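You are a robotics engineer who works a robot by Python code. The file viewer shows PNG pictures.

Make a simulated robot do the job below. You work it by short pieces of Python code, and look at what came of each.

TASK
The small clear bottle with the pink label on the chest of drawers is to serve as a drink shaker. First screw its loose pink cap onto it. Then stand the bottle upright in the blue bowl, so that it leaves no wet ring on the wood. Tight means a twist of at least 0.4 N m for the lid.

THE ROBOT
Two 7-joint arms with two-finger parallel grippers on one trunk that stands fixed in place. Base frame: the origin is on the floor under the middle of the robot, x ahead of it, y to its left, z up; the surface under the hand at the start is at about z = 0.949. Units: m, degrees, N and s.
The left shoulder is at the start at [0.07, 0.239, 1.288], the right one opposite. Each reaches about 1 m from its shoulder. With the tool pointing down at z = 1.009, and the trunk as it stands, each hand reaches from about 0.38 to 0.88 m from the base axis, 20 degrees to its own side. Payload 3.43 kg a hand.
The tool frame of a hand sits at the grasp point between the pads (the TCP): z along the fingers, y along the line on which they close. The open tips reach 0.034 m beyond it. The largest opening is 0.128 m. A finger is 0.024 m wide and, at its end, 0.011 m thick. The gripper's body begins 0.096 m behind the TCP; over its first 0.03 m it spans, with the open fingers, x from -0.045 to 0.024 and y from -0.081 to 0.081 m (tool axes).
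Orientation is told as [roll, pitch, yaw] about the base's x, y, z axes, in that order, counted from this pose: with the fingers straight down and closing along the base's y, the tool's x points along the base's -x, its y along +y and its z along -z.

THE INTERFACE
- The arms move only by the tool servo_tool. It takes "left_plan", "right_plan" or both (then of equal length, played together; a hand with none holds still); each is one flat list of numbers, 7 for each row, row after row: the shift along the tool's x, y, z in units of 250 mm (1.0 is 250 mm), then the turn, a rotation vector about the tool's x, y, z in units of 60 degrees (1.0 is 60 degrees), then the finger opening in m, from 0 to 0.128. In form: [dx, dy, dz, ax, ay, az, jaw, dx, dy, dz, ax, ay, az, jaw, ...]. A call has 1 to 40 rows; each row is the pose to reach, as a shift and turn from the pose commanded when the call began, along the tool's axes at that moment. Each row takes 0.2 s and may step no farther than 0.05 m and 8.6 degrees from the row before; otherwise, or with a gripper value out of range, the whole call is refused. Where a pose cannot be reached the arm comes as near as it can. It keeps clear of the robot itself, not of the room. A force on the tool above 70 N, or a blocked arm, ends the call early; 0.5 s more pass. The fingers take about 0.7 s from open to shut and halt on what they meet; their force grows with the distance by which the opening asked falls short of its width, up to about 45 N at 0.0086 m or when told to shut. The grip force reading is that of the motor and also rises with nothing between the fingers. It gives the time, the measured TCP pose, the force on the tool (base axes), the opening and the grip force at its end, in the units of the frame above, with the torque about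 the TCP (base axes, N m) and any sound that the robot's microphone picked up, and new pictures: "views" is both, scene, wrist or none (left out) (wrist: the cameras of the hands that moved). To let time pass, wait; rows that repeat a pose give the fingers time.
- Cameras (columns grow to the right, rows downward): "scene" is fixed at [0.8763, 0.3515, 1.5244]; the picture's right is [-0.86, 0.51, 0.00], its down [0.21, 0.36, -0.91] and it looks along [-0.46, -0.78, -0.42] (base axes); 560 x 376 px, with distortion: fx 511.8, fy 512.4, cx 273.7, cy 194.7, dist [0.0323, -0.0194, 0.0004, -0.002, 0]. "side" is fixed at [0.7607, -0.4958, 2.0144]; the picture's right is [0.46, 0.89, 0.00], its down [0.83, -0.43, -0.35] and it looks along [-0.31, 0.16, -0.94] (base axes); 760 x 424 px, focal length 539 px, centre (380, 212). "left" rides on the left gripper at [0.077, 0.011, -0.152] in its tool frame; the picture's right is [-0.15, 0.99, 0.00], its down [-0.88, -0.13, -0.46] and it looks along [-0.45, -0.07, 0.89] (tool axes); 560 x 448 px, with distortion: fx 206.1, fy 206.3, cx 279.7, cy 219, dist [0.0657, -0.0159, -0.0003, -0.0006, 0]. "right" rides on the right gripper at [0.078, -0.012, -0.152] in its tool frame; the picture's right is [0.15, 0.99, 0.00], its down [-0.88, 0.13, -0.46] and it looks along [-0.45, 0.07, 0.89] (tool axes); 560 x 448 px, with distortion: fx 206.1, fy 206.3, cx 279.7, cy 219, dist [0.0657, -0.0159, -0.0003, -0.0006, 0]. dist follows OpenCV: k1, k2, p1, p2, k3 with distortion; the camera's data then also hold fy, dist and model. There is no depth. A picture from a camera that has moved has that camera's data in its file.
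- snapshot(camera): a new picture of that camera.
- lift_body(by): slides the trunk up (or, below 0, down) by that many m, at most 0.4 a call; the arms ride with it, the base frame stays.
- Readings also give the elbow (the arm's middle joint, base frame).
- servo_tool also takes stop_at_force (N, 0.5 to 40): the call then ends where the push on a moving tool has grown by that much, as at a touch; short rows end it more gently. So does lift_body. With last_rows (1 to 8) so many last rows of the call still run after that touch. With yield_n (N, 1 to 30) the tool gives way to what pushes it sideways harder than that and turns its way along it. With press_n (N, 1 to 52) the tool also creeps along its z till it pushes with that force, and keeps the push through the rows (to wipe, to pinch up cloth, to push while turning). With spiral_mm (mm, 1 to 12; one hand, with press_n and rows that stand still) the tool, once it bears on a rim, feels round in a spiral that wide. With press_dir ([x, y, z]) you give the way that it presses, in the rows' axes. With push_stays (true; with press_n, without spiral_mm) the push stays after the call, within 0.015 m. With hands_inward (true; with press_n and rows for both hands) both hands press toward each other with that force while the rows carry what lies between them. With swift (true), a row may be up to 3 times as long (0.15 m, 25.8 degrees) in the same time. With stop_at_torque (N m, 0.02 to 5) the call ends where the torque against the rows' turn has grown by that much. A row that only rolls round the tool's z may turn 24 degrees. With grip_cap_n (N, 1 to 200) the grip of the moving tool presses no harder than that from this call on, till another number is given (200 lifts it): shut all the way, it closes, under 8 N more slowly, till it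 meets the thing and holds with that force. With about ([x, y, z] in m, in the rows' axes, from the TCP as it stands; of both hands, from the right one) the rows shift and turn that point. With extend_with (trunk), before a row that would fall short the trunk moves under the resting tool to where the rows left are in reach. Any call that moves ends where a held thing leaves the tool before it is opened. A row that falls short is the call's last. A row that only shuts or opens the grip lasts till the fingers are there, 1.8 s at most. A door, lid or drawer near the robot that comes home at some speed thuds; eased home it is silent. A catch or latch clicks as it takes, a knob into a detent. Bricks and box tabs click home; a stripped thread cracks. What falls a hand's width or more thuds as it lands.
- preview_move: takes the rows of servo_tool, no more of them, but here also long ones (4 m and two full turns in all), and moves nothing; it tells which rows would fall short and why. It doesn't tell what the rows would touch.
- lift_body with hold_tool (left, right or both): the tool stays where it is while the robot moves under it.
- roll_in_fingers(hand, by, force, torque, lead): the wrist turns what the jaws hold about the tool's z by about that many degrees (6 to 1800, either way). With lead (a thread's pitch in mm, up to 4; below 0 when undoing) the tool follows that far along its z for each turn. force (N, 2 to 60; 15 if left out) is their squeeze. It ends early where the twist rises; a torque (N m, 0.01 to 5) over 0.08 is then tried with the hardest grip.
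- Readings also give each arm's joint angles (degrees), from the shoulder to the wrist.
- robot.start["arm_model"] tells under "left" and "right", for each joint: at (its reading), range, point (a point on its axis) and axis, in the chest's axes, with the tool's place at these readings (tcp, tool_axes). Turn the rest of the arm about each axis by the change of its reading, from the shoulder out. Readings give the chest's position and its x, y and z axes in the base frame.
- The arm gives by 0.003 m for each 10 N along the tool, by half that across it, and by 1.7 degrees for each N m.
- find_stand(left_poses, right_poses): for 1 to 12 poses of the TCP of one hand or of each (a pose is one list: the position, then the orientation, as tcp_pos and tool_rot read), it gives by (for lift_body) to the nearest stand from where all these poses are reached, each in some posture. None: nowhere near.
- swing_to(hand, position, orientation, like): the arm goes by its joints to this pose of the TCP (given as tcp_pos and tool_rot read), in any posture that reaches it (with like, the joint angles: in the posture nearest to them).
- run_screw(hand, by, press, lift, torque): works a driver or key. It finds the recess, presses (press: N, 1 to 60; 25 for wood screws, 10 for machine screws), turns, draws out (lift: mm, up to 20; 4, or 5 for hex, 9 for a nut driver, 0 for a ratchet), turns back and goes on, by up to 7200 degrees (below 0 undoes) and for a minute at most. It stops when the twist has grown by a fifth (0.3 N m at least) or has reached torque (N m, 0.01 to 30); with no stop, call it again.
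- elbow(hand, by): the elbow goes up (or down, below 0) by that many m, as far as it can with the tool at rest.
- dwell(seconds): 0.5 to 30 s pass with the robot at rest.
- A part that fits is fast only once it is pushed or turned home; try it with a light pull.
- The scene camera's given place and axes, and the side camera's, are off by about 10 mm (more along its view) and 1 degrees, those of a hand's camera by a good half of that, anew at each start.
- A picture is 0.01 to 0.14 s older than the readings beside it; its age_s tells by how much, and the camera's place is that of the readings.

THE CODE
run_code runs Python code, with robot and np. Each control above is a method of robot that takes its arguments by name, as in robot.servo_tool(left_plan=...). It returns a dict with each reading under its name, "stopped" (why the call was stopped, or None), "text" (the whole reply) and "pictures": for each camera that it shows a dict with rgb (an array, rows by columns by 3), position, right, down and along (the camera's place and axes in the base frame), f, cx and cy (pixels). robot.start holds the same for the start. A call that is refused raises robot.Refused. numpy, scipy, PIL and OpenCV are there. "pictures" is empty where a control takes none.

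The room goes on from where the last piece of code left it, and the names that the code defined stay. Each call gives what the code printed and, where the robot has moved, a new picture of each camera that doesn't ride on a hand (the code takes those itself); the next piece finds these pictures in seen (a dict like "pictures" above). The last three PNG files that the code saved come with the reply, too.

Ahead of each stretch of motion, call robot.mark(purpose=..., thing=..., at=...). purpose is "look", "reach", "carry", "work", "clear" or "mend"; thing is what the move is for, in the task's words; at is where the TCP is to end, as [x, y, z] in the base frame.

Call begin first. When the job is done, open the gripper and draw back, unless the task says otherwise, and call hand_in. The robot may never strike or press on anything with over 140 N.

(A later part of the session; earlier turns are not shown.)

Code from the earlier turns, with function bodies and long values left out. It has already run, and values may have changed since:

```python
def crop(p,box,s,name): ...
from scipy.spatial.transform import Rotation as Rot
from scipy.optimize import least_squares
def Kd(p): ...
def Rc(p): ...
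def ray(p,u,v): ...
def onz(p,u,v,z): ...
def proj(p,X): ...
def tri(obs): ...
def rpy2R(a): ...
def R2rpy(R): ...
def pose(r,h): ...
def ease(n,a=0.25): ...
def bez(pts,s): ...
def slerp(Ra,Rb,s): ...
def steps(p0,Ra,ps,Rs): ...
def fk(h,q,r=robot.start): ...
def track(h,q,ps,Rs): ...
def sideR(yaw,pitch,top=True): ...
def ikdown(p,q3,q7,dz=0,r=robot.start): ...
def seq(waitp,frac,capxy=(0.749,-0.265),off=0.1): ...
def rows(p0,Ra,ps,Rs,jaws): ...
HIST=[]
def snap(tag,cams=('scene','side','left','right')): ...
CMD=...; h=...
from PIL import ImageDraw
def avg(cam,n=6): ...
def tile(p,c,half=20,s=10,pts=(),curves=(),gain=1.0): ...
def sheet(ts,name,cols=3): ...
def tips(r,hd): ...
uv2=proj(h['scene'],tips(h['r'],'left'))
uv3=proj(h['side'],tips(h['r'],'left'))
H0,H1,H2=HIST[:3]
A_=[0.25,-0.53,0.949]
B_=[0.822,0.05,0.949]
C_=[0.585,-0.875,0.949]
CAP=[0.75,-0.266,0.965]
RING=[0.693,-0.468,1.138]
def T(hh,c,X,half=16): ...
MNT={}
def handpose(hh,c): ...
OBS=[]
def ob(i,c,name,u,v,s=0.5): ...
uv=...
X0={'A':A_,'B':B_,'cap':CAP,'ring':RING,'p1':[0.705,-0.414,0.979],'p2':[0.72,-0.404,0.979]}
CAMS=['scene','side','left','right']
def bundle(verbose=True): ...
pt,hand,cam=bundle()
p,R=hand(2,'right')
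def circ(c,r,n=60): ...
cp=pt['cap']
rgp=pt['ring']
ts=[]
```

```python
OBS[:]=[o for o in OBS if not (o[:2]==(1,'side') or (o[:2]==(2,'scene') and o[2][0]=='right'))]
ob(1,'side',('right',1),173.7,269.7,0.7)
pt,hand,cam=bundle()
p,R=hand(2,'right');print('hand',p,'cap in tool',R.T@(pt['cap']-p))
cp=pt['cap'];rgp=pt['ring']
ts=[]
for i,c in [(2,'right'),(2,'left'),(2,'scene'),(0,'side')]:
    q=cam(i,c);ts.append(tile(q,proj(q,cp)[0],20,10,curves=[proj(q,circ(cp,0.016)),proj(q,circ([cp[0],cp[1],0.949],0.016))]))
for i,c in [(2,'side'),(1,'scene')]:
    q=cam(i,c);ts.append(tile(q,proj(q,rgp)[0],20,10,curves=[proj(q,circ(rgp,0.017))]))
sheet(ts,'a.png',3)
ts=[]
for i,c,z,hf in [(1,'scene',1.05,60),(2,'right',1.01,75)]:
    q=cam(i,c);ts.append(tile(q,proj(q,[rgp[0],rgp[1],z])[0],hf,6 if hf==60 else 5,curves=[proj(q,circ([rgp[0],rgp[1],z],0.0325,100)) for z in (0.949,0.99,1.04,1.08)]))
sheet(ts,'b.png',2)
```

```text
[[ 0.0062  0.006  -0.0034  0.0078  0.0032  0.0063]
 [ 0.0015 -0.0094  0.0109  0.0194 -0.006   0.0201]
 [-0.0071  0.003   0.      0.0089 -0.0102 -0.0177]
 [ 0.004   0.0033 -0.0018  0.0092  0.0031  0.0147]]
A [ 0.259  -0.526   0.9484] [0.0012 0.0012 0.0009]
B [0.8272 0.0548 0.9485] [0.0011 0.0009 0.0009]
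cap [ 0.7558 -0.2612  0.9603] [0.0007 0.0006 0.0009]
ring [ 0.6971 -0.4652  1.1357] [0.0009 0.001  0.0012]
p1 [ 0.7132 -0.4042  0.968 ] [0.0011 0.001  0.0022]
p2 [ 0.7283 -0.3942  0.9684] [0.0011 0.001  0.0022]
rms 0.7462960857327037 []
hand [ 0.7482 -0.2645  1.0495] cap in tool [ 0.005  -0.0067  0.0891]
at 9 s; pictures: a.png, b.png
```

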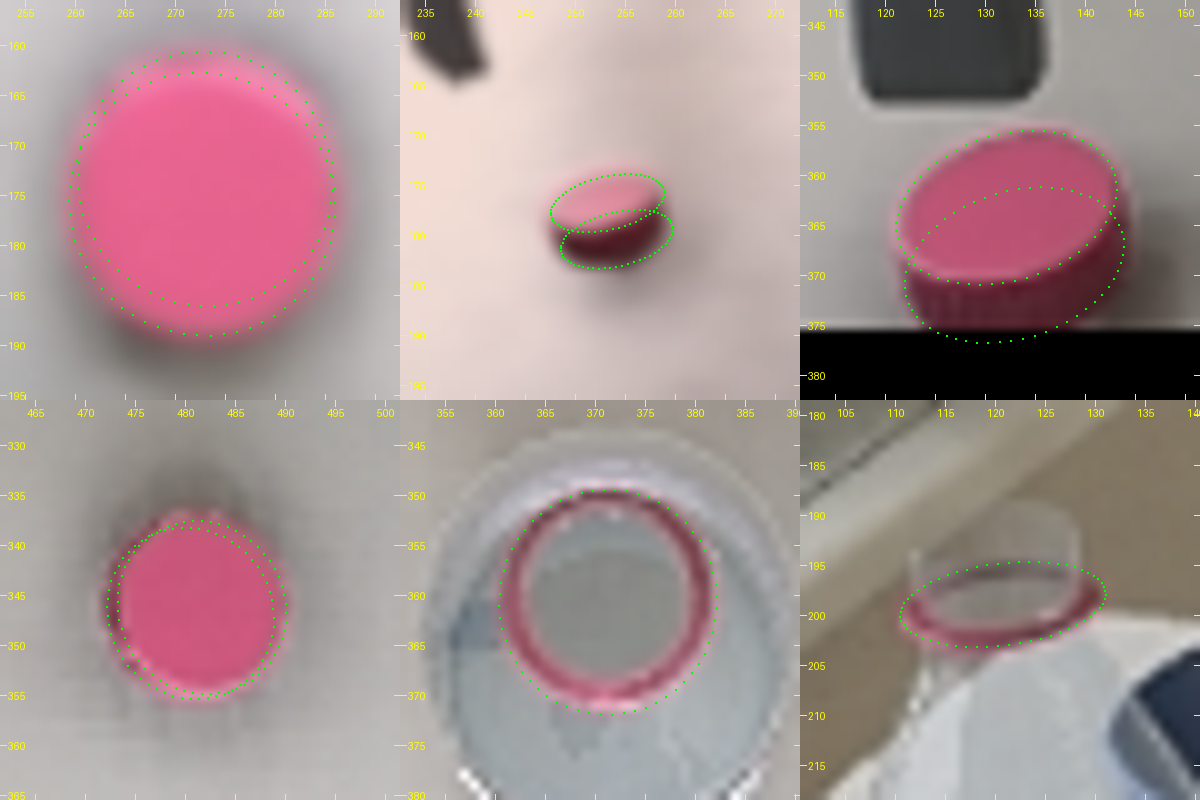

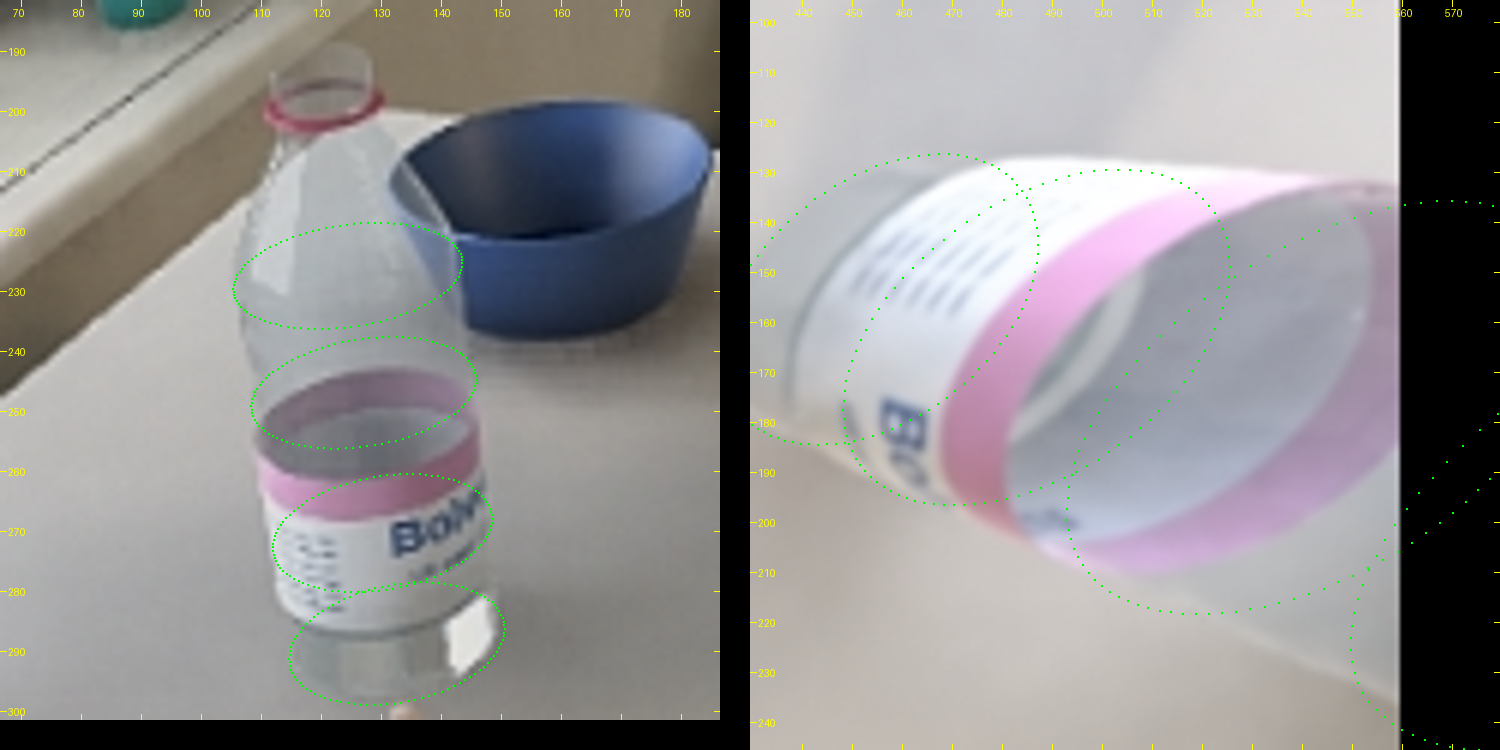

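```python
def go(plans,check=True,**opt):
    kw={hd+'_plan':rows(*CMD[hd],*pl_) for hd,pl_ in plans.items()}
    if check:
        pv=robot.preview_move(**kw)['text']
        if not pv.startswith('every'): raise RuntimeError(pv)
    r=robot.servo_tool(**kw,**opt)
    for hd,pl_ in plans.items():
        CMD[hd]=(np.array(pl_[0][-1]),np.array(pl_[1][-1])) if not r['stopped'] else pose(r,hd)
    return r
def look(tag,r,cmd=True):
    d={'tag':tag,'r':r}
    if cmd: d['cmd']=dict(CMD)
    for c in CAMS: d[c]=avg(c,4)
    HIST.append(d);print('hist',len(HIST)-1);return d
p0,Ra=CMD['right']
g=np.array([0.7561,-0.2618,0.985])
robot.mark(purpose='reach',thing='pink cap',at=list(g))
s=ease(6,0.3);ps=list(bez([p0,g+[0,0,0.04],g],s))
r=go({'right':(ps+[g],[Ra]*7,list(0.064-0.014*s)+[0.0])},grip_cap_n=25)
print(r['text'])
h=look('grasp',r)
crop(h['right'],(200,130,360,290),6,'a.png')
sheet([tile(h['scene'],(132,350),25,10),tile(h['left'],(252,172),25,10)],'b.png')
```

```text
time: 11.8
left_tcp_pos: [0.5005, 0.041, 1.1181]
left_tool_rot: [0.4, 78.2, 118.2]
left_force: [-0.3, 0.2, -0.3]
left_wrist_torque: [0.01, 0.03, 0.0]
left_gripper_width: 0.1279
left_finger_force: 0.1
left_joint angles: [69.9, 54.6, -69.4, 143.0, -140.0, 33.2, 46.1]
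left_elbow: [0.3294, 0.5721, 1.1036]
right_tcp_pos: [0.7545, -0.2602, 0.9836]
right_tool_rot: [0.2, 0.0, 150.1]
right_force: [0.5, -0.2, -0.9]
right_wrist_torque: [0.0, -0.01, 0.06]
right_gripper_width: 0.0315
right_finger_force: 21.7
right_joint angles: [80.5, -24.0, 63.2, 65.3, 108.0, 106.4, -6.6]
right_elbow: [0.471, -0.0917, 1.1365]
right joints allow a turn about the tool's z of: [170.0, -170.0]
trunk travel left (down, up): [-0.668, 0.272]
chest position: [0.0064, 0.001, 1.1864]
chest axes: [[1.0, 0.0, -0.0043], [0.0, 1.0, -0.0012], [0.0043, 0.0012, 1.0]]
hist 3
at 12 s; pictures: scene, side, a.png, b.png
```

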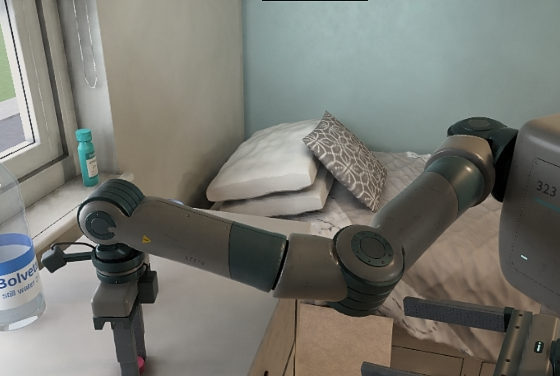

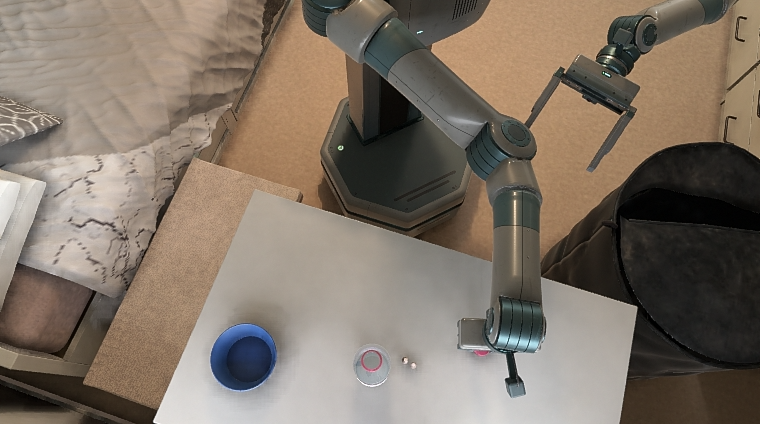

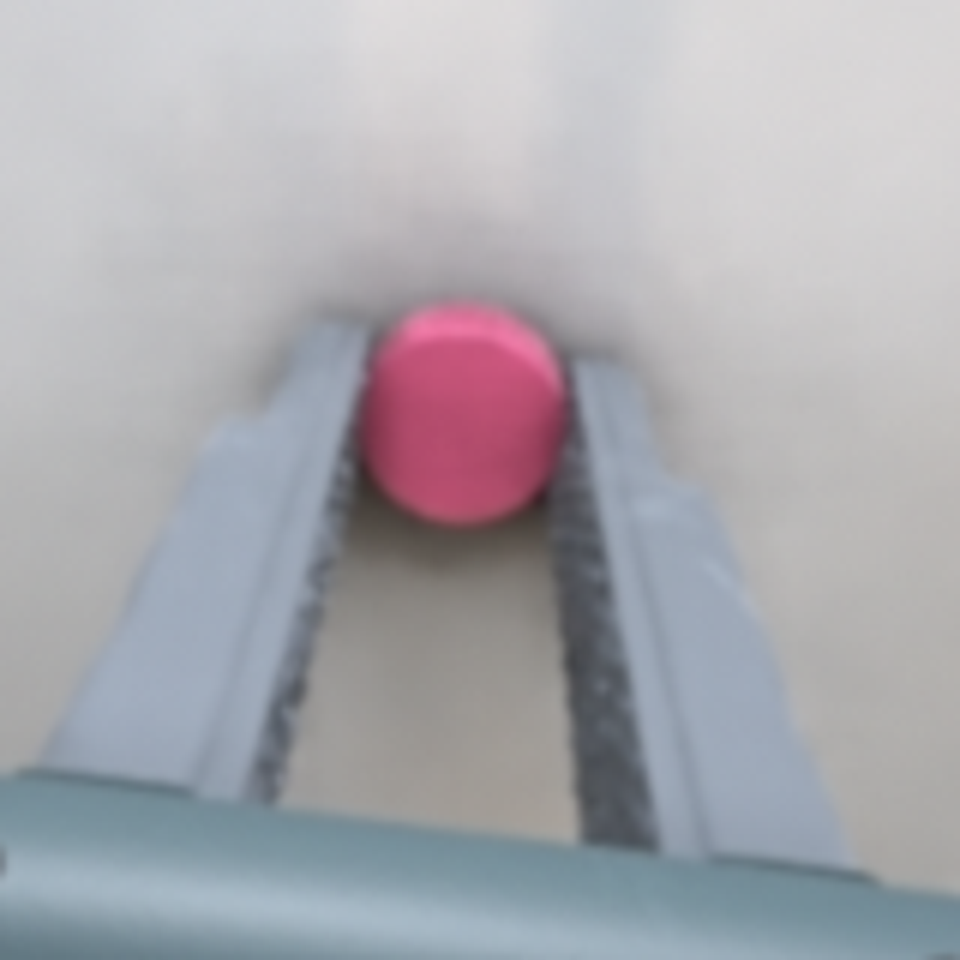

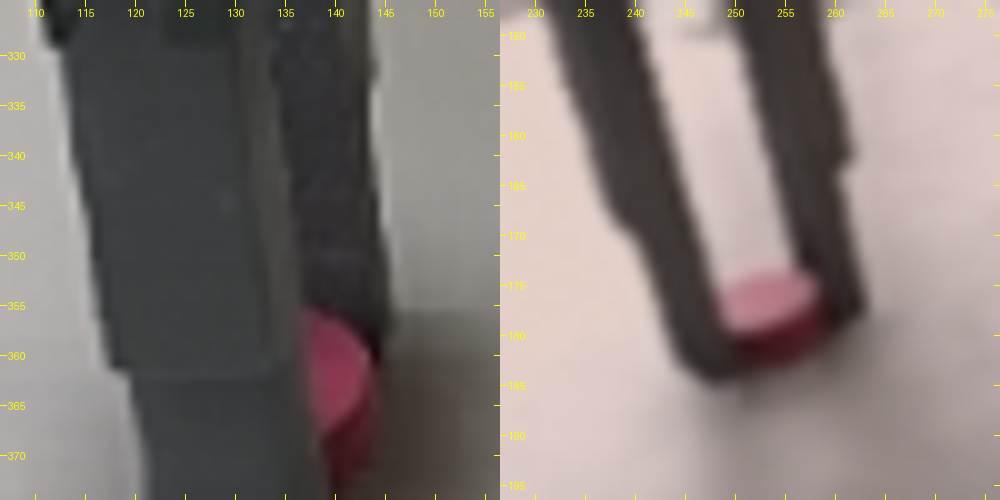

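```python
p0,Ra=CMD['right']
g=np.array([0.697,-0.465,1.212])
n=20;s=ease(n,0.2)
ps=bez([p0,p0+[0,0,0.2],[0.72,-0.38,1.25],g],s);Rs=[rpy2R([0,0,150+130*k]) for k in s]
print(steps(p0,Ra,ps,Rs),[(round(float(np.linalg.norm(p[:2]-g[:2])),3),round(float(p[2]),3)) for p in ps[8:]])
robot.mark(purpose='carry',thing='pink cap',at=list(g))
r=go({'right':(ps,Rs,[0.0]*n)})
print(r['text'])
h=look('above',r)
crop(h['right'],(200,110,360,270),6,'a.png')
sheet([tile(h['scene'],(120,180),35,12)],'b.png')
crop(h['left'],(0,0,560,448),2,'c.png')
```

```text
(np.float64(0.02317032164957748), np.float64(8.125000000000025)) [(0.176, 1.141), (0.164, 1.161), (0.149, 1.179), (0.131, 1.194), (0.112, 1.206), (0.091, 1.216), (0.068, 1.221), (0.045, 1.222), (0.025, 1.22), (0.011, 1.216), (0.003, 1.213), (0.0, 1.212)]
time: 16.9
left_tcp_pos: [0.4986, 0.04, 1.1177]
left_tool_rot: [0.3, 78.0, 118.1]
left_force: [-0.5, -0.2, 0.0]
left_wrist_torque: [0.0, -0.01, 0.0]
left_gripper_width: 0.1279
left_finger_force: 0.0
left_joint angles: [69.8, 54.7, -69.4, 143.0, -140.1, 33.1, 46.0]
left_elbow: [0.3321, 0.572, 1.1029]
right_tcp_pos: [0.6966, -0.4629, 1.2108]
right_tool_rot: [-0.1, 0.0, -79.9]
right_force: [-0.1, 0.0, -0.2]
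right_wrist_torque: [-0.02, 0.01, 0.0]
right_gripper_width: 0.0315
right_finger_force: 21.6
right_joint angles: [114.8, -5.7, 94.4, 55.2, 68.6, 102.3, -151.0]
right_elbow: [0.4624, -0.2268, 1.3671]
right joints allow a turn about the tool's z of: [320.0, -20.0]
trunk travel left (down, up): [-0.668, 0.272]
chest position: [0.0054, 0.0008, 1.1889]
chest axes: [[1.0, 0.0, -0.0042], [0.0, 1.0, -0.0005], [0.0042, 0.0005, 1.0]]
hist 4
at 17 s; pictures: scene, side, a.png, b.png, c.png
```

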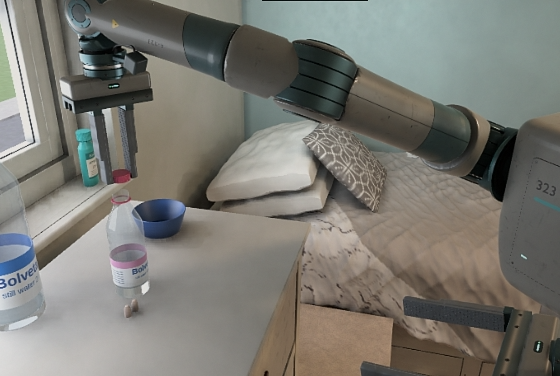

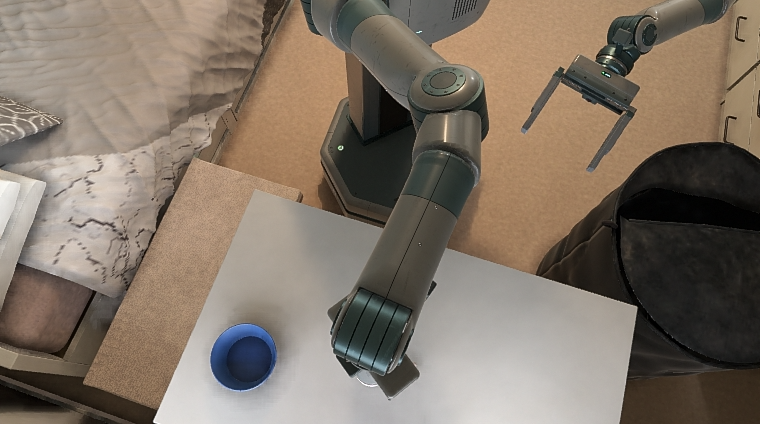

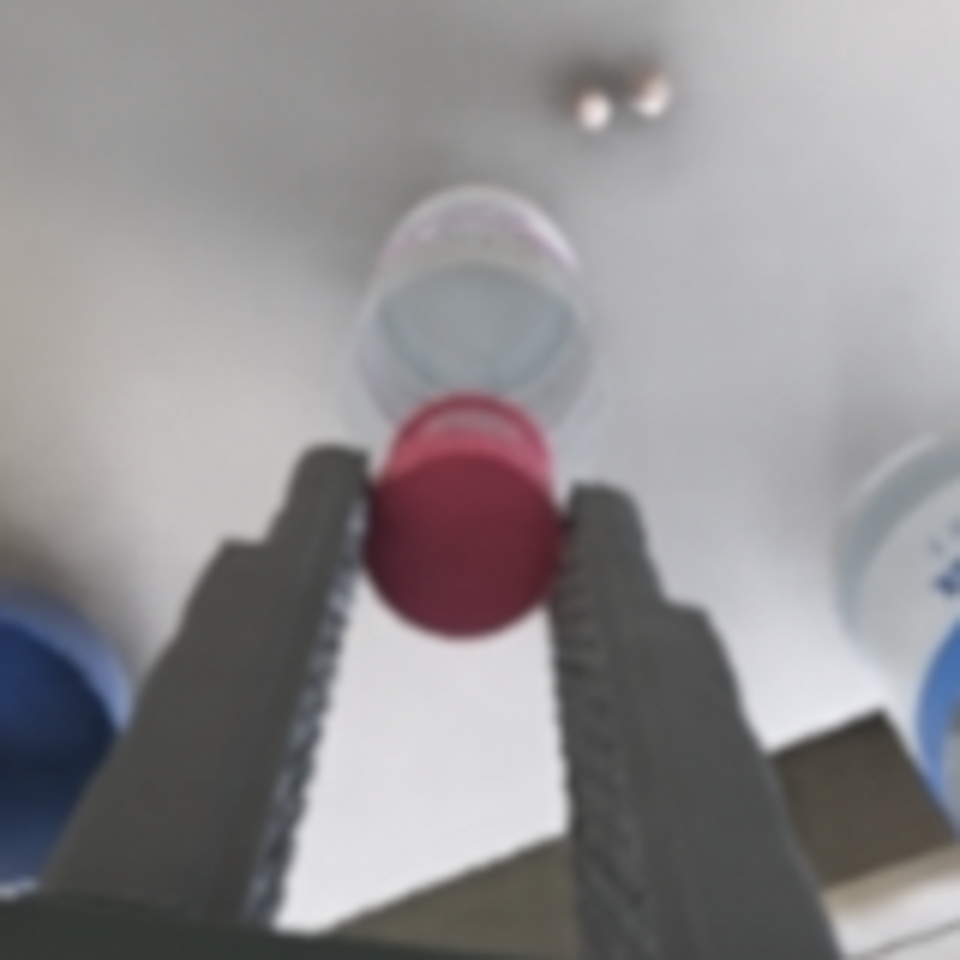

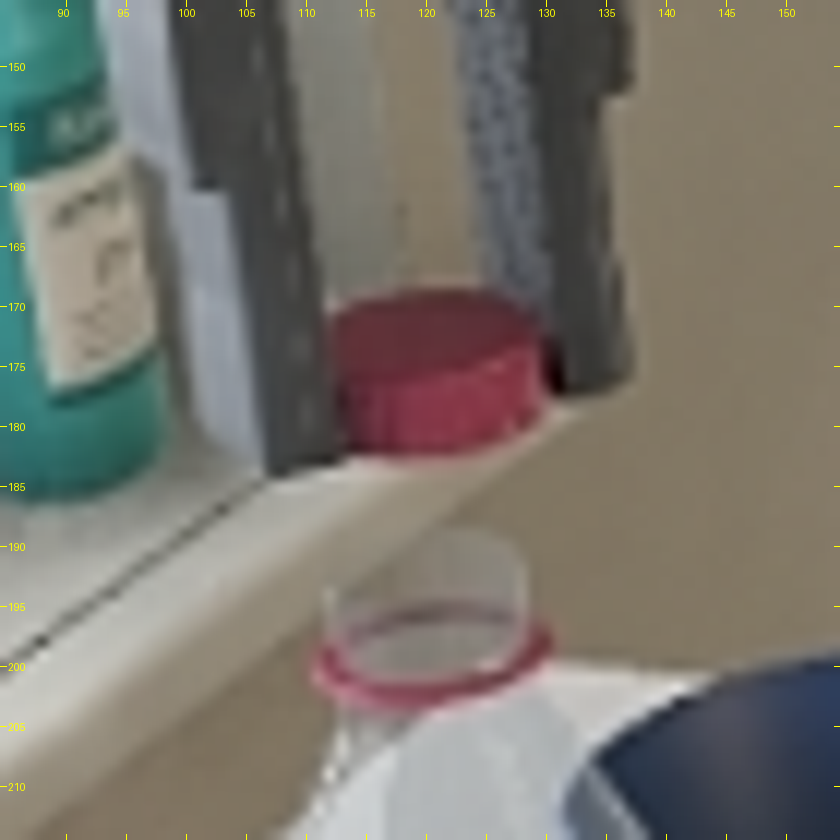

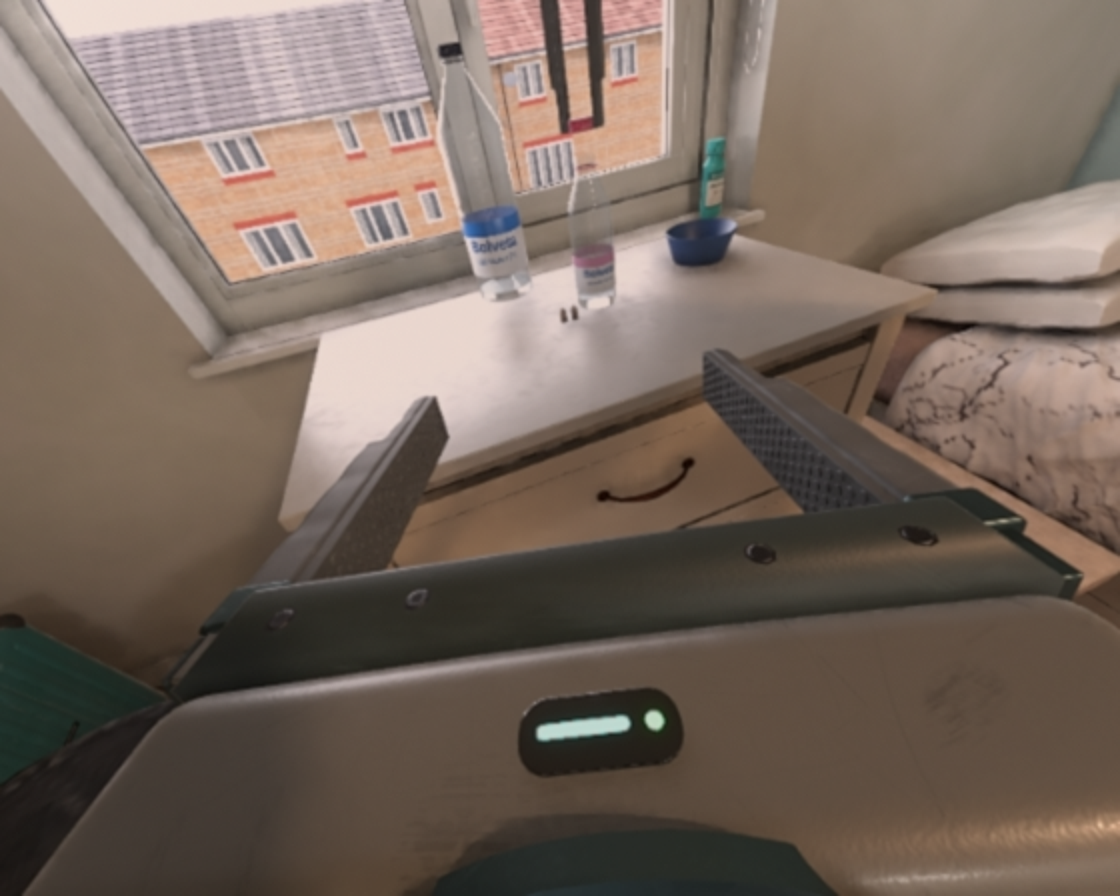

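```python
X0['R:cap']=[0,0,0.023]
ob(3,'right','R:cap',276.7,200.7,.3);ob(4,'right','R:cap',276.7,200.3,.3);ob(4,'scene','R:cap',120.7,172.3,.3)
ob(3,'right','cap',276.7,200.7,.8)
ob(4,'right','ring',277.8,188.2,.6);ob(4,'right','p1',298.3,128.3,.8);ob(4,'right','p2',308.3,125.8,.8)
ob(4,'right',('right',0),260.8,184.8,.6);ob(4,'right',('right',2),295,190.2,.6)
pt,hand,cam=bundle()
p,R=hand(4,'right');cp=p+R@pt['R:cap'];rgp=pt['ring'];print(p,cp)
ts=[]
for c,hf,sc in [('right',30,10),('scene',25,12),('left',20,15)]:
    q=cam(4,c);ts.append(tile(q,proj(q,(cp+rgp)/2)[0],hf,sc,curves=[proj(q,circ(cp,0.016)),proj(q,circ(cp-[0,0,0.012],0.016)),proj(q,circ(rgp,0.0165))]))
q=cam(4,'right');ts.append(tile(q,(278,165),30,10,curves=[proj(q,circ([rgp[0],rgp[1],z],0.0325)) for z in (0.975,1.03)]))
sheet(ts,'a.png',2)
```

```text
[[ 0.0032  0.009  -0.0068  0.0028  0.0011  0.0109]
 [ 0.0019 -0.0076  0.0094  0.0179 -0.0054  0.0191]
 [-0.0071  0.0029 -0.0001  0.0094 -0.0103 -0.0178]
 [ 0.0039  0.0036 -0.002   0.0072  0.0025  0.0138]]
A [ 0.2584 -0.5261  0.9483] [0.0011 0.0011 0.0009]
B [0.8278 0.0545 0.9483] [0.0011 0.0009 0.0009]
cap [ 0.7564 -0.2616  0.9597] [0.0005 0.0005 0.0008]
ring [ 0.6978 -0.466   1.1357] [0.0007 0.0008 0.0011]
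p1 [ 0.7132 -0.4053  0.9671] [0.0009 0.0009 0.0021]
p2 [ 0.7284 -0.3955  0.9672] [0.0009 0.0009 0.0022]
R:cap [ 0.0018 -0.      0.0244] [0.0007 0.0003 0.0015]
rms 0.8342799757447217 [((0, 'scene', 'ring'), array([ 3.2, -0.3])), ((2, 'side', ('left', 0)), array([-2.1, -1.3])), ((2, 'side', ('left', 1)), array([-2.1, -1.4]))]
[ 0.696  -0.4621  1.2115] [ 0.6956 -0.4604  1.1872]
at 17 s; pictures: a.png
```

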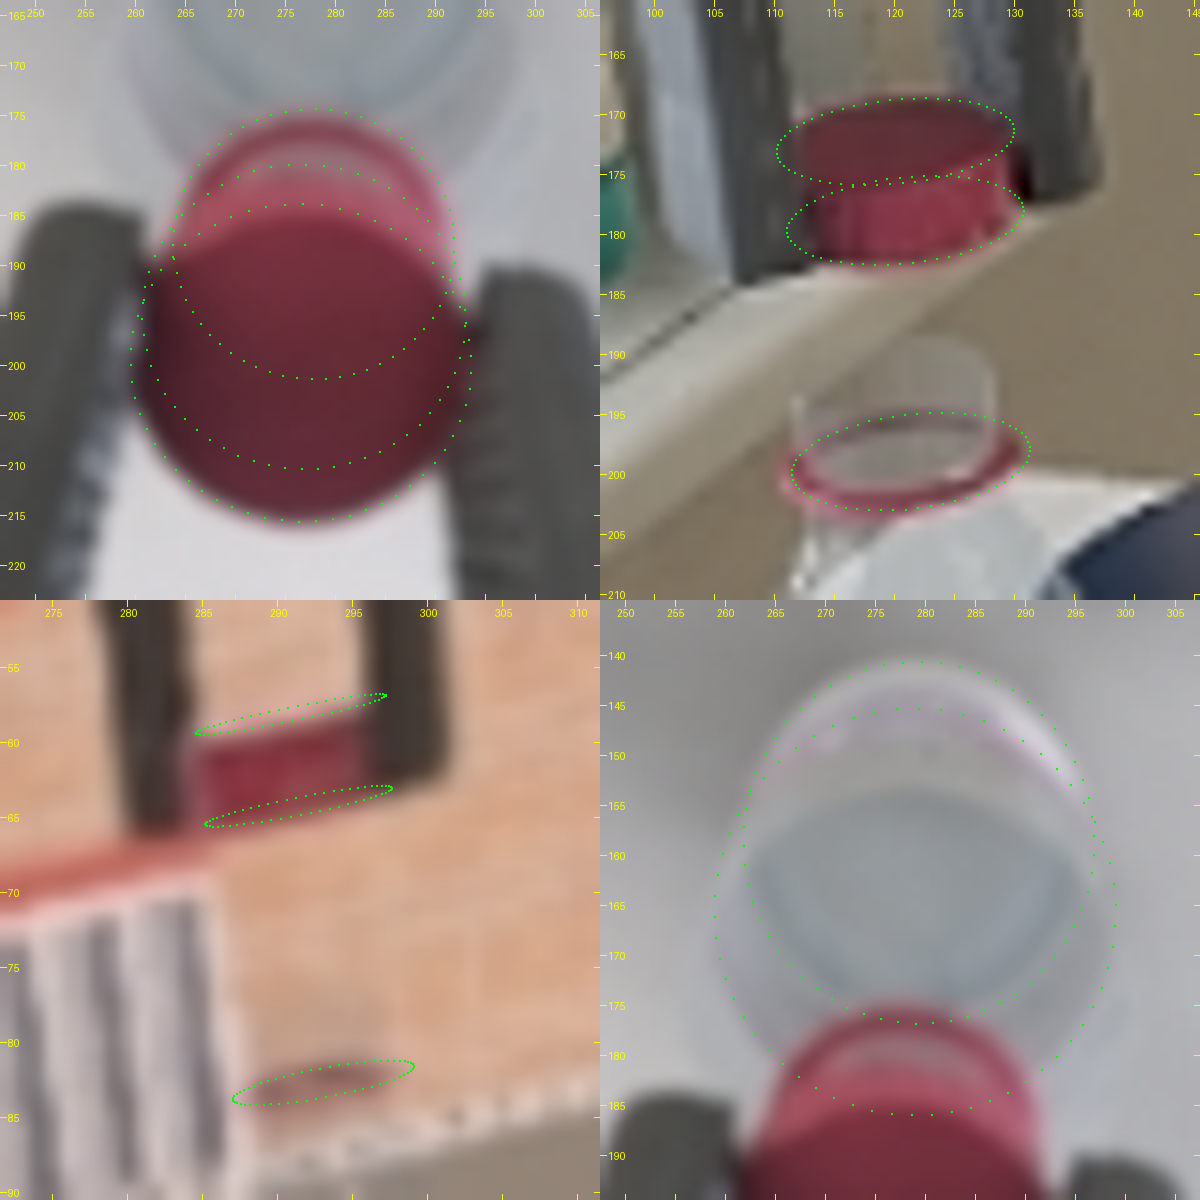

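```python
B=np.array([0.698,-0.4655])
p0,Ra=CMD['left']
g=np.r_[B,1.047]-Ra[:,2]*0.008
n=18;s=ease(n,0.3)
ps=list(bez([p0,g-Ra[:,2]*0.35,g-Ra[:,2]*0.2,g],s))
print(g,steps(p0,Ra,ps,[Ra]*n))
robot.mark(purpose='reach',thing='small clear bottle with the pink label',at=list(g))
r=go({'left':(ps,[Ra]*n,list(0.128-0.028*s))})
print(r['text'])
h=look('around',r)
crop(h['left'],(0,0,560,448),2,'a.png')
pt,hand,cam=bundle(False)
p,R=hand(5,'left');print(p,'bottle in left tool',R.T@(np.r_[B,1.047]-p))
q=cam(5,'left')
sheet([tile(q,(280,140),140,4,curves=[proj(q,circ([B[0],B[1],z],0.032,200)) for z in (0.975,1.03,1.07)]+[proj(q,circ([B[0],B[1],1.1357],0.016))])],'b.png')
```

```text
[ 0.6943 -0.4586  1.0487] (np.float64(0.04316539052192823), np.float64(0.0))
time: 22.0
left_tcp_pos: [0.6948, -0.4583, 1.0489]
left_tool_rot: [0.5, 78.3, 118.8]
left_force: [-0.2, 0.2, -0.4]
left_wrist_torque: [0.01, 0.0, 0.01]
left_gripper_width: 0.1002
left_finger_force: 0.1
left_joint angles: [76.3, -20.4, -82.7, 53.5, -146.0, 17.4, 39.4]
left_elbow: [0.4531, 0.0615, 1.1]
right_tcp_pos: [0.6949, -0.4633, 1.2123]
right_tool_rot: [-0.1, 0.1, -79.9]
right_force: [0.7, 0.0, -0.6]
right_wrist_torque: [0.01, 0.01, -0.02]
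right_gripper_width: 0.0315
right_finger_force: 22.0
right_joint angles: [114.9, -5.9, 94.4, 55.6, 68.6, 102.2, -151.1]
right_elbow: [0.4589, -0.2253, 1.3649]
left joints allow a turn about the tool's z of: [250.0, -40.0]
trunk travel left (down, up): [-0.668, 0.272]
chest position: [0.0065, -0.0025, 1.1891]
chest axes: [[1.0, 0.0, -0.0049], [0.0, 1.0, 0.0018], [0.0049, -0.0018, 1.0]]
hist 5
[ 0.6946 -0.4585  1.0491] bottle in left tool [-0.0004  0.0003  0.0081]
at 22 s; pictures: scene, side, a.png, b.png
```

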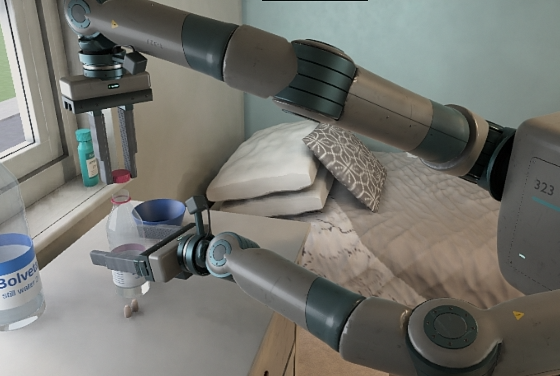

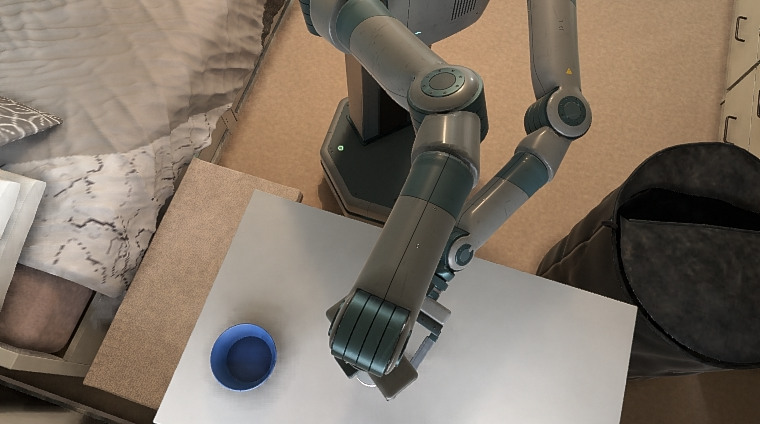

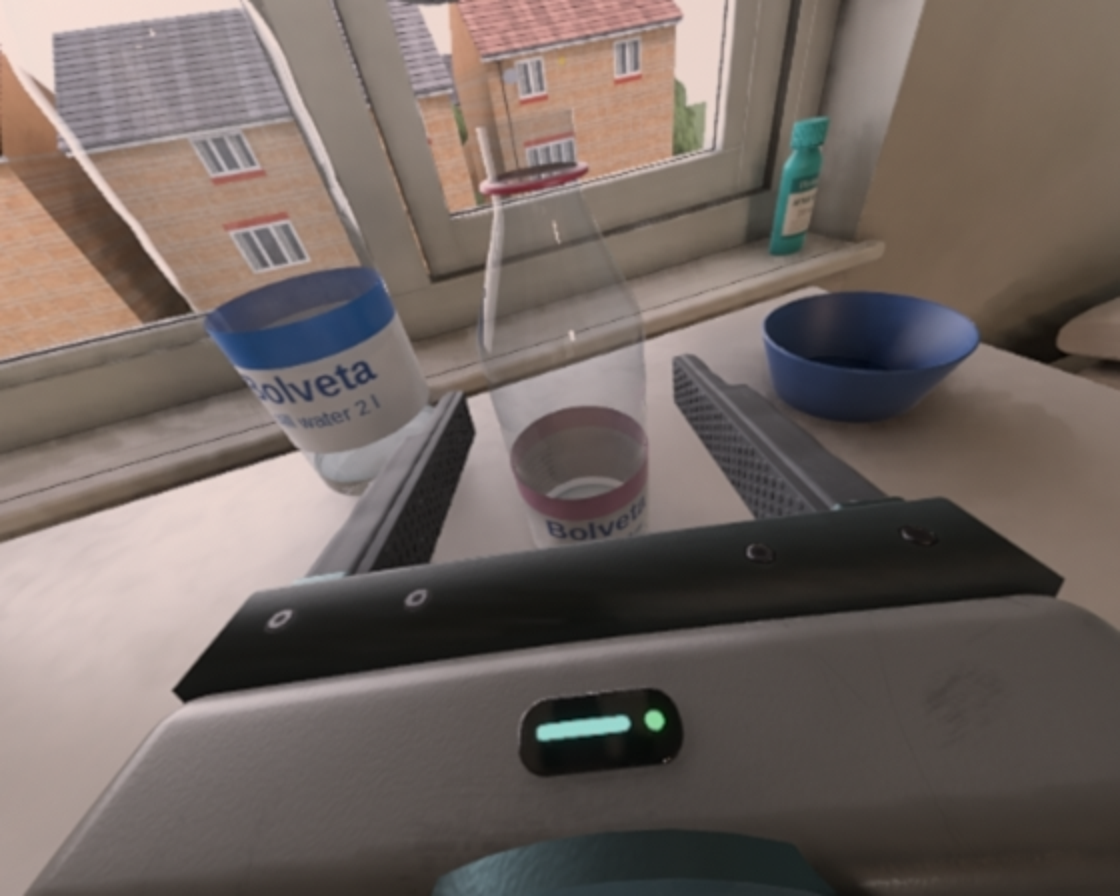

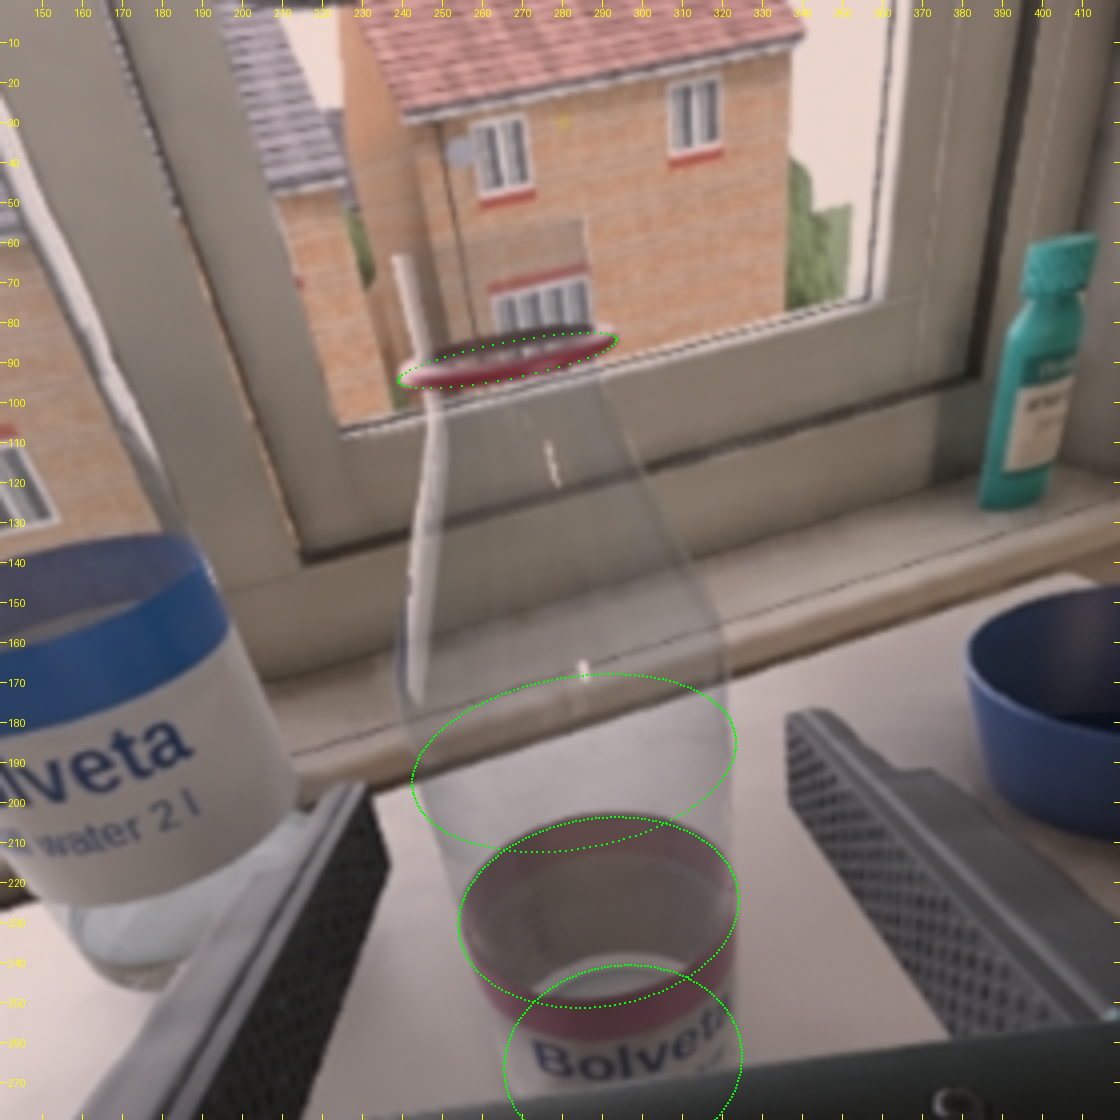

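```python
p0,Ra=CMD['left']
r=go({'left':([p0],[Ra],[0.0])},check=False,grip_cap_n=22)
print(r['text'])
h=look('held',r)
ob(5,'left','ring',266.7,89.2,.4)
ob(5,'left',('left',0),230.5,195.5,.6);ob(5,'left',('left',1),237,216,.6);ob(5,'left',('left',2),336.2,178,.6);ob(5,'left',('left',3),336.7,200.5,.6)
pt,hand,cam=bundle()
p,R=hand(6,'right');cp=p+R@pt['R:cap'];rgp=pt['ring'];print(p,cp)
ts=[]
for c,hf,sc in [('right',30,10),('scene',25,12)]:
    q=cam(6,c);ts.append(tile(q,proj(q,(cp+rgp)/2)[0],hf,sc,curves=[proj(q,circ(cp,0.016)),proj(q,circ(cp-[0,0,0.012],0.016)),proj(q,circ(rgp,0.016))]))
for i in (5,6):
    q=cam(i,'left');ts.append(tile(q,(266,75),37,8,curves=[proj(q,circ(rgp,0.016)),proj(q,circ(rgp+[0,0,0.014],0.0137))]))
sheet(ts,'a.png',2)
```

```text
time: 23.9
left_tcp_pos: [0.6944, -0.458, 1.0488]
left_tool_rot: [0.1, 78.1, 118.3]
left_force: [-0.2, 0.2, 1.0]
left_mean force: [0.09, -0.01, -0.02]
left_wrist_torque: [-0.02, -0.04, 0.0]
left_gripper_width: 0.0614
left_finger_force: 22.6
left_joint angles: [76.3, -20.3, -82.6, 53.7, -146.1, 17.6, 39.3]
left_elbow: [0.4531, 0.0615, 1.1]
right_tcp_pos: [0.695, -0.4633, 1.2123]
right_tool_rot: [-0.1, 0.1, -79.9]
right_force: [0.0, 0.8, -0.6]
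right_mean force: [-0.08, -0.13, -0.06]
right_wrist_torque: [0.0, -0.03, 0.02]
right_gripper_width: 0.0315
right_finger_force: 21.6
right_joint angles: [114.9, -6.0, 94.4, 55.6, 68.6, 102.2, -151.1]
right_elbow: [0.4589, -0.2253, 1.3649]
left joints allow a turn about the tool's z of: [250.0, -40.0]
trunk travel left (down, up): [-0.668, 0.272]
chest position: [0.0066, -0.0024, 1.1891]
chest axes: [[1.0, 0.0, -0.005], [0.0, 1.0, 0.0018], [0.005, -0.0018, 1.0]]
hist 6
[[ 0.0031  0.0089 -0.0065  0.0031  0.0011  0.0113]
 [ 0.0018 -0.0073  0.0095  0.0176 -0.0055  0.019 ]
 [-0.007   0.0031  0.0004  0.0092 -0.0101 -0.0186]
 [ 0.0039  0.0036 -0.0019  0.0071  0.0026  0.0136]]
A [ 0.2584 -0.5261  0.9482] [0.0011 0.0011 0.0009]
B [0.8279 0.0543 0.9482] [0.0011 0.0009 0.0009]
cap [ 0.7564 -0.2616  0.9595] [0.0005 0.0005 0.0008]
ring [ 0.6978 -0.466   1.1353] [0.0006 0.0007 0.0007]
p1 [ 0.7131 -0.4053  0.9669] [0.0008 0.0009 0.0021]
p2 [ 0.7283 -0.3955  0.967 ] [0.0008 0.0009 0.0021]
R:cap [ 0.0017 -0.      0.0247] [0.0006 0.0003 0.0013]
rms 0.8189029663007114 [((0, 'scene', 'ring'), array([ 3.3, -0.2])), ((2, 'left', ('left', 3)), array([-0.2, -2. ])), ((2, 'side', ('left', 1)), array([-2.1, -1.5]))]
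[ 0.6964 -0.4642  1.2114] [ 0.6961 -0.4626  1.1868]
at 24 s; pictures: scene, side, a.png
```

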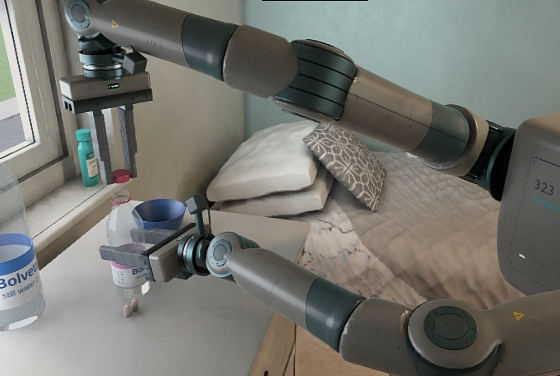

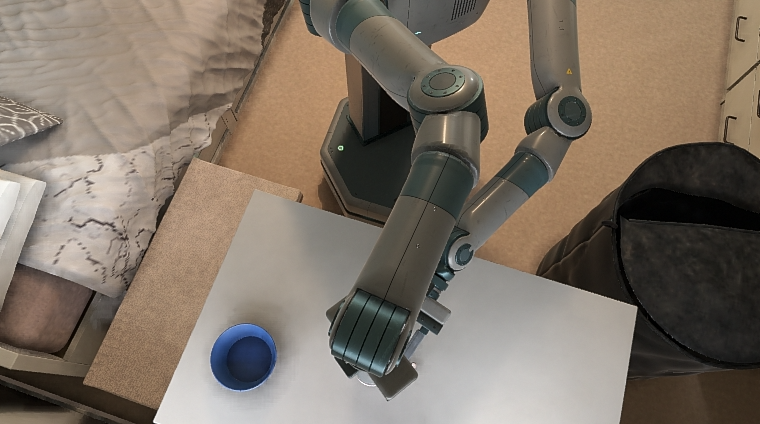

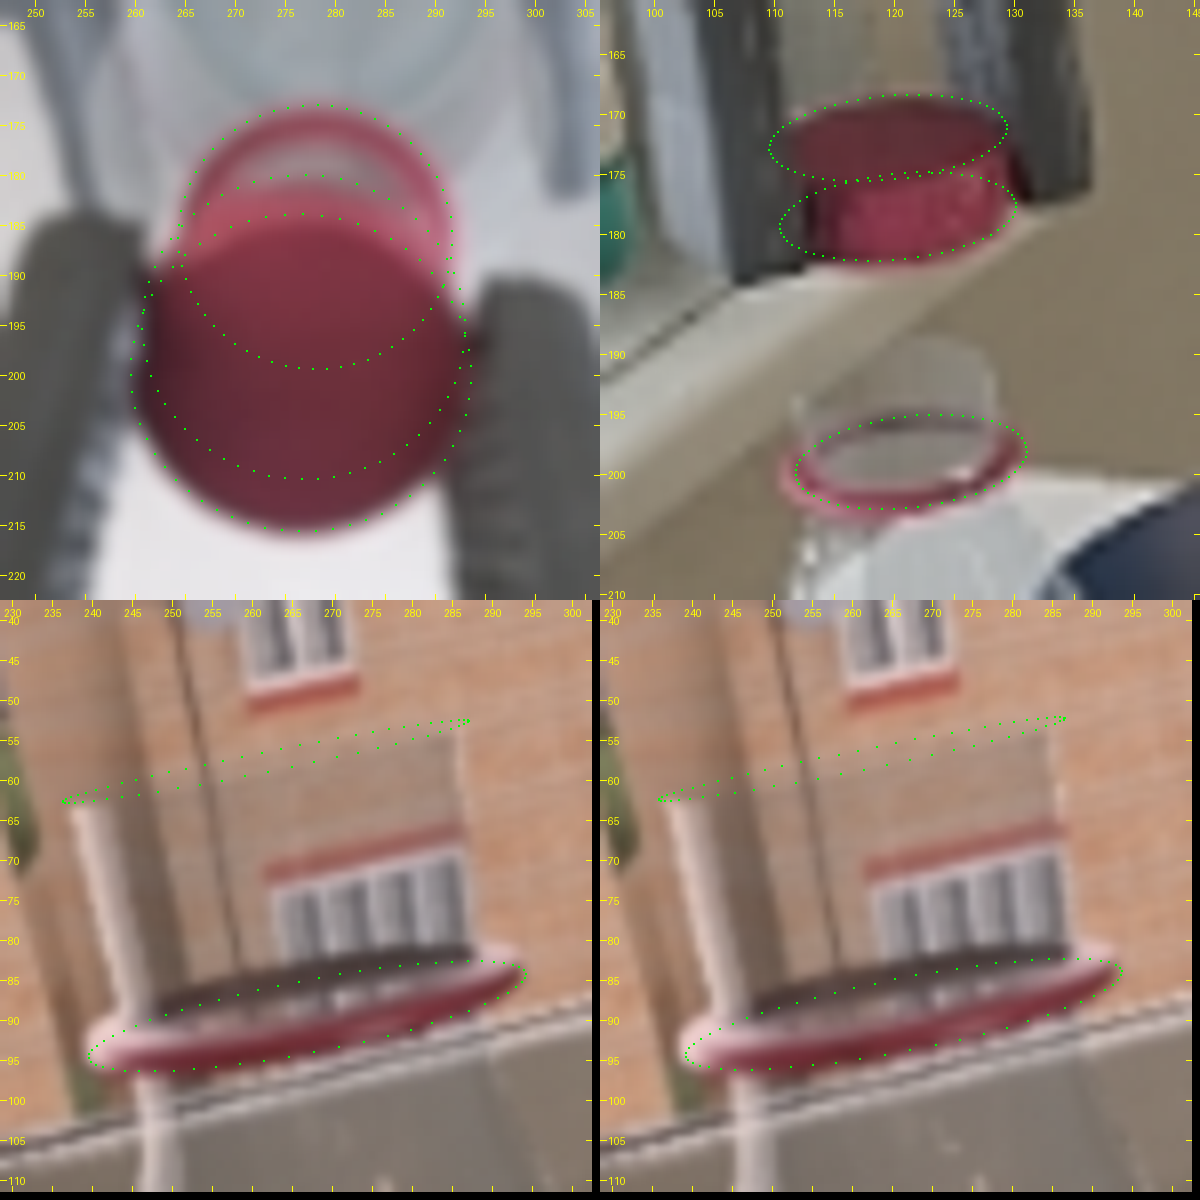

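```python
p0,Ra=CMD['right']
g=p0+[0.0022,-0.0034,-0.022]
robot.mark(purpose='carry',thing='pink cap',at=list(g-[0,0,0.009]))
s=ease(4,0.3);ps=bez([p0,g+[0,0,0.01],g],s)
r=go({'right':(ps,[Ra]*4,[0.0]*4)})
print(r['text'])
h=look('near',r)
pt,hand,cam=bundle(False)
p,R=hand(7,'right');cp=p+R@pt['R:cap'];rgp=pt['ring'];print(p,cp,rgp)
ts=[]
for c,hf,sc in [('right',30,10),('scene',25,12),('left',50,12)]:
    q=cam(7,c);ts.append(tile(q,proj(q,(cp+rgp)/2)[0],hf,sc,curves=[proj(q,circ(cp,0.016)),proj(q,circ(cp-[0,0,0.012],0.016)),proj(q,circ(rgp,0.016))]))
sheet(ts[:2],'a.png',2);sheet(ts[2:],'b.png')
```

```text
time: 25.9
left_tcp_pos: [0.6939, -0.4572, 1.049]
left_tool_rot: [0.1, 78.1, 118.3]
left_force: [1.2, -0.6, 1.1]
left_wrist_torque: [-0.05, -0.04, 0.0]
left_gripper_width: 0.0614
left_finger_force: 22.2
left_joint angles: [76.2, -20.4, -82.5, 53.7, -146.1, 17.6, 39.3]
left_elbow: [0.4531, 0.0615, 1.1]
right_tcp_pos: [0.6988, -0.4672, 1.1889]
right_tool_rot: [-0.1, 0.1, -79.9]
right_force: [0.3, -1.0, -0.3]
right_wrist_torque: [-0.02, 0.0, 0.01]
right_gripper_width: 0.0315
right_finger_force: 21.8
right_joint angles: [113.4, -6.5, 94.9, 57.6, 69.3, 100.3, -152.2]
right_elbow: [0.4654, -0.2214, 1.3554]
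right joints allow a turn about the tool's z of: [320.0, -20.0]
trunk travel left (down, up): [-0.668, 0.272]
chest position: [0.0065, -0.0023, 1.1891]
chest axes: [[1.0, 0.0, -0.0048], [0.0, 1.0, 0.0017], [0.0048, -0.0017, 1.0]]
hist 7
[ 0.699  -0.4673  1.1894] [ 0.6987 -0.4656  1.1647] [ 0.6978 -0.466   1.1353]
at 26 s; pictures: scene, side, a.png, b.png
```

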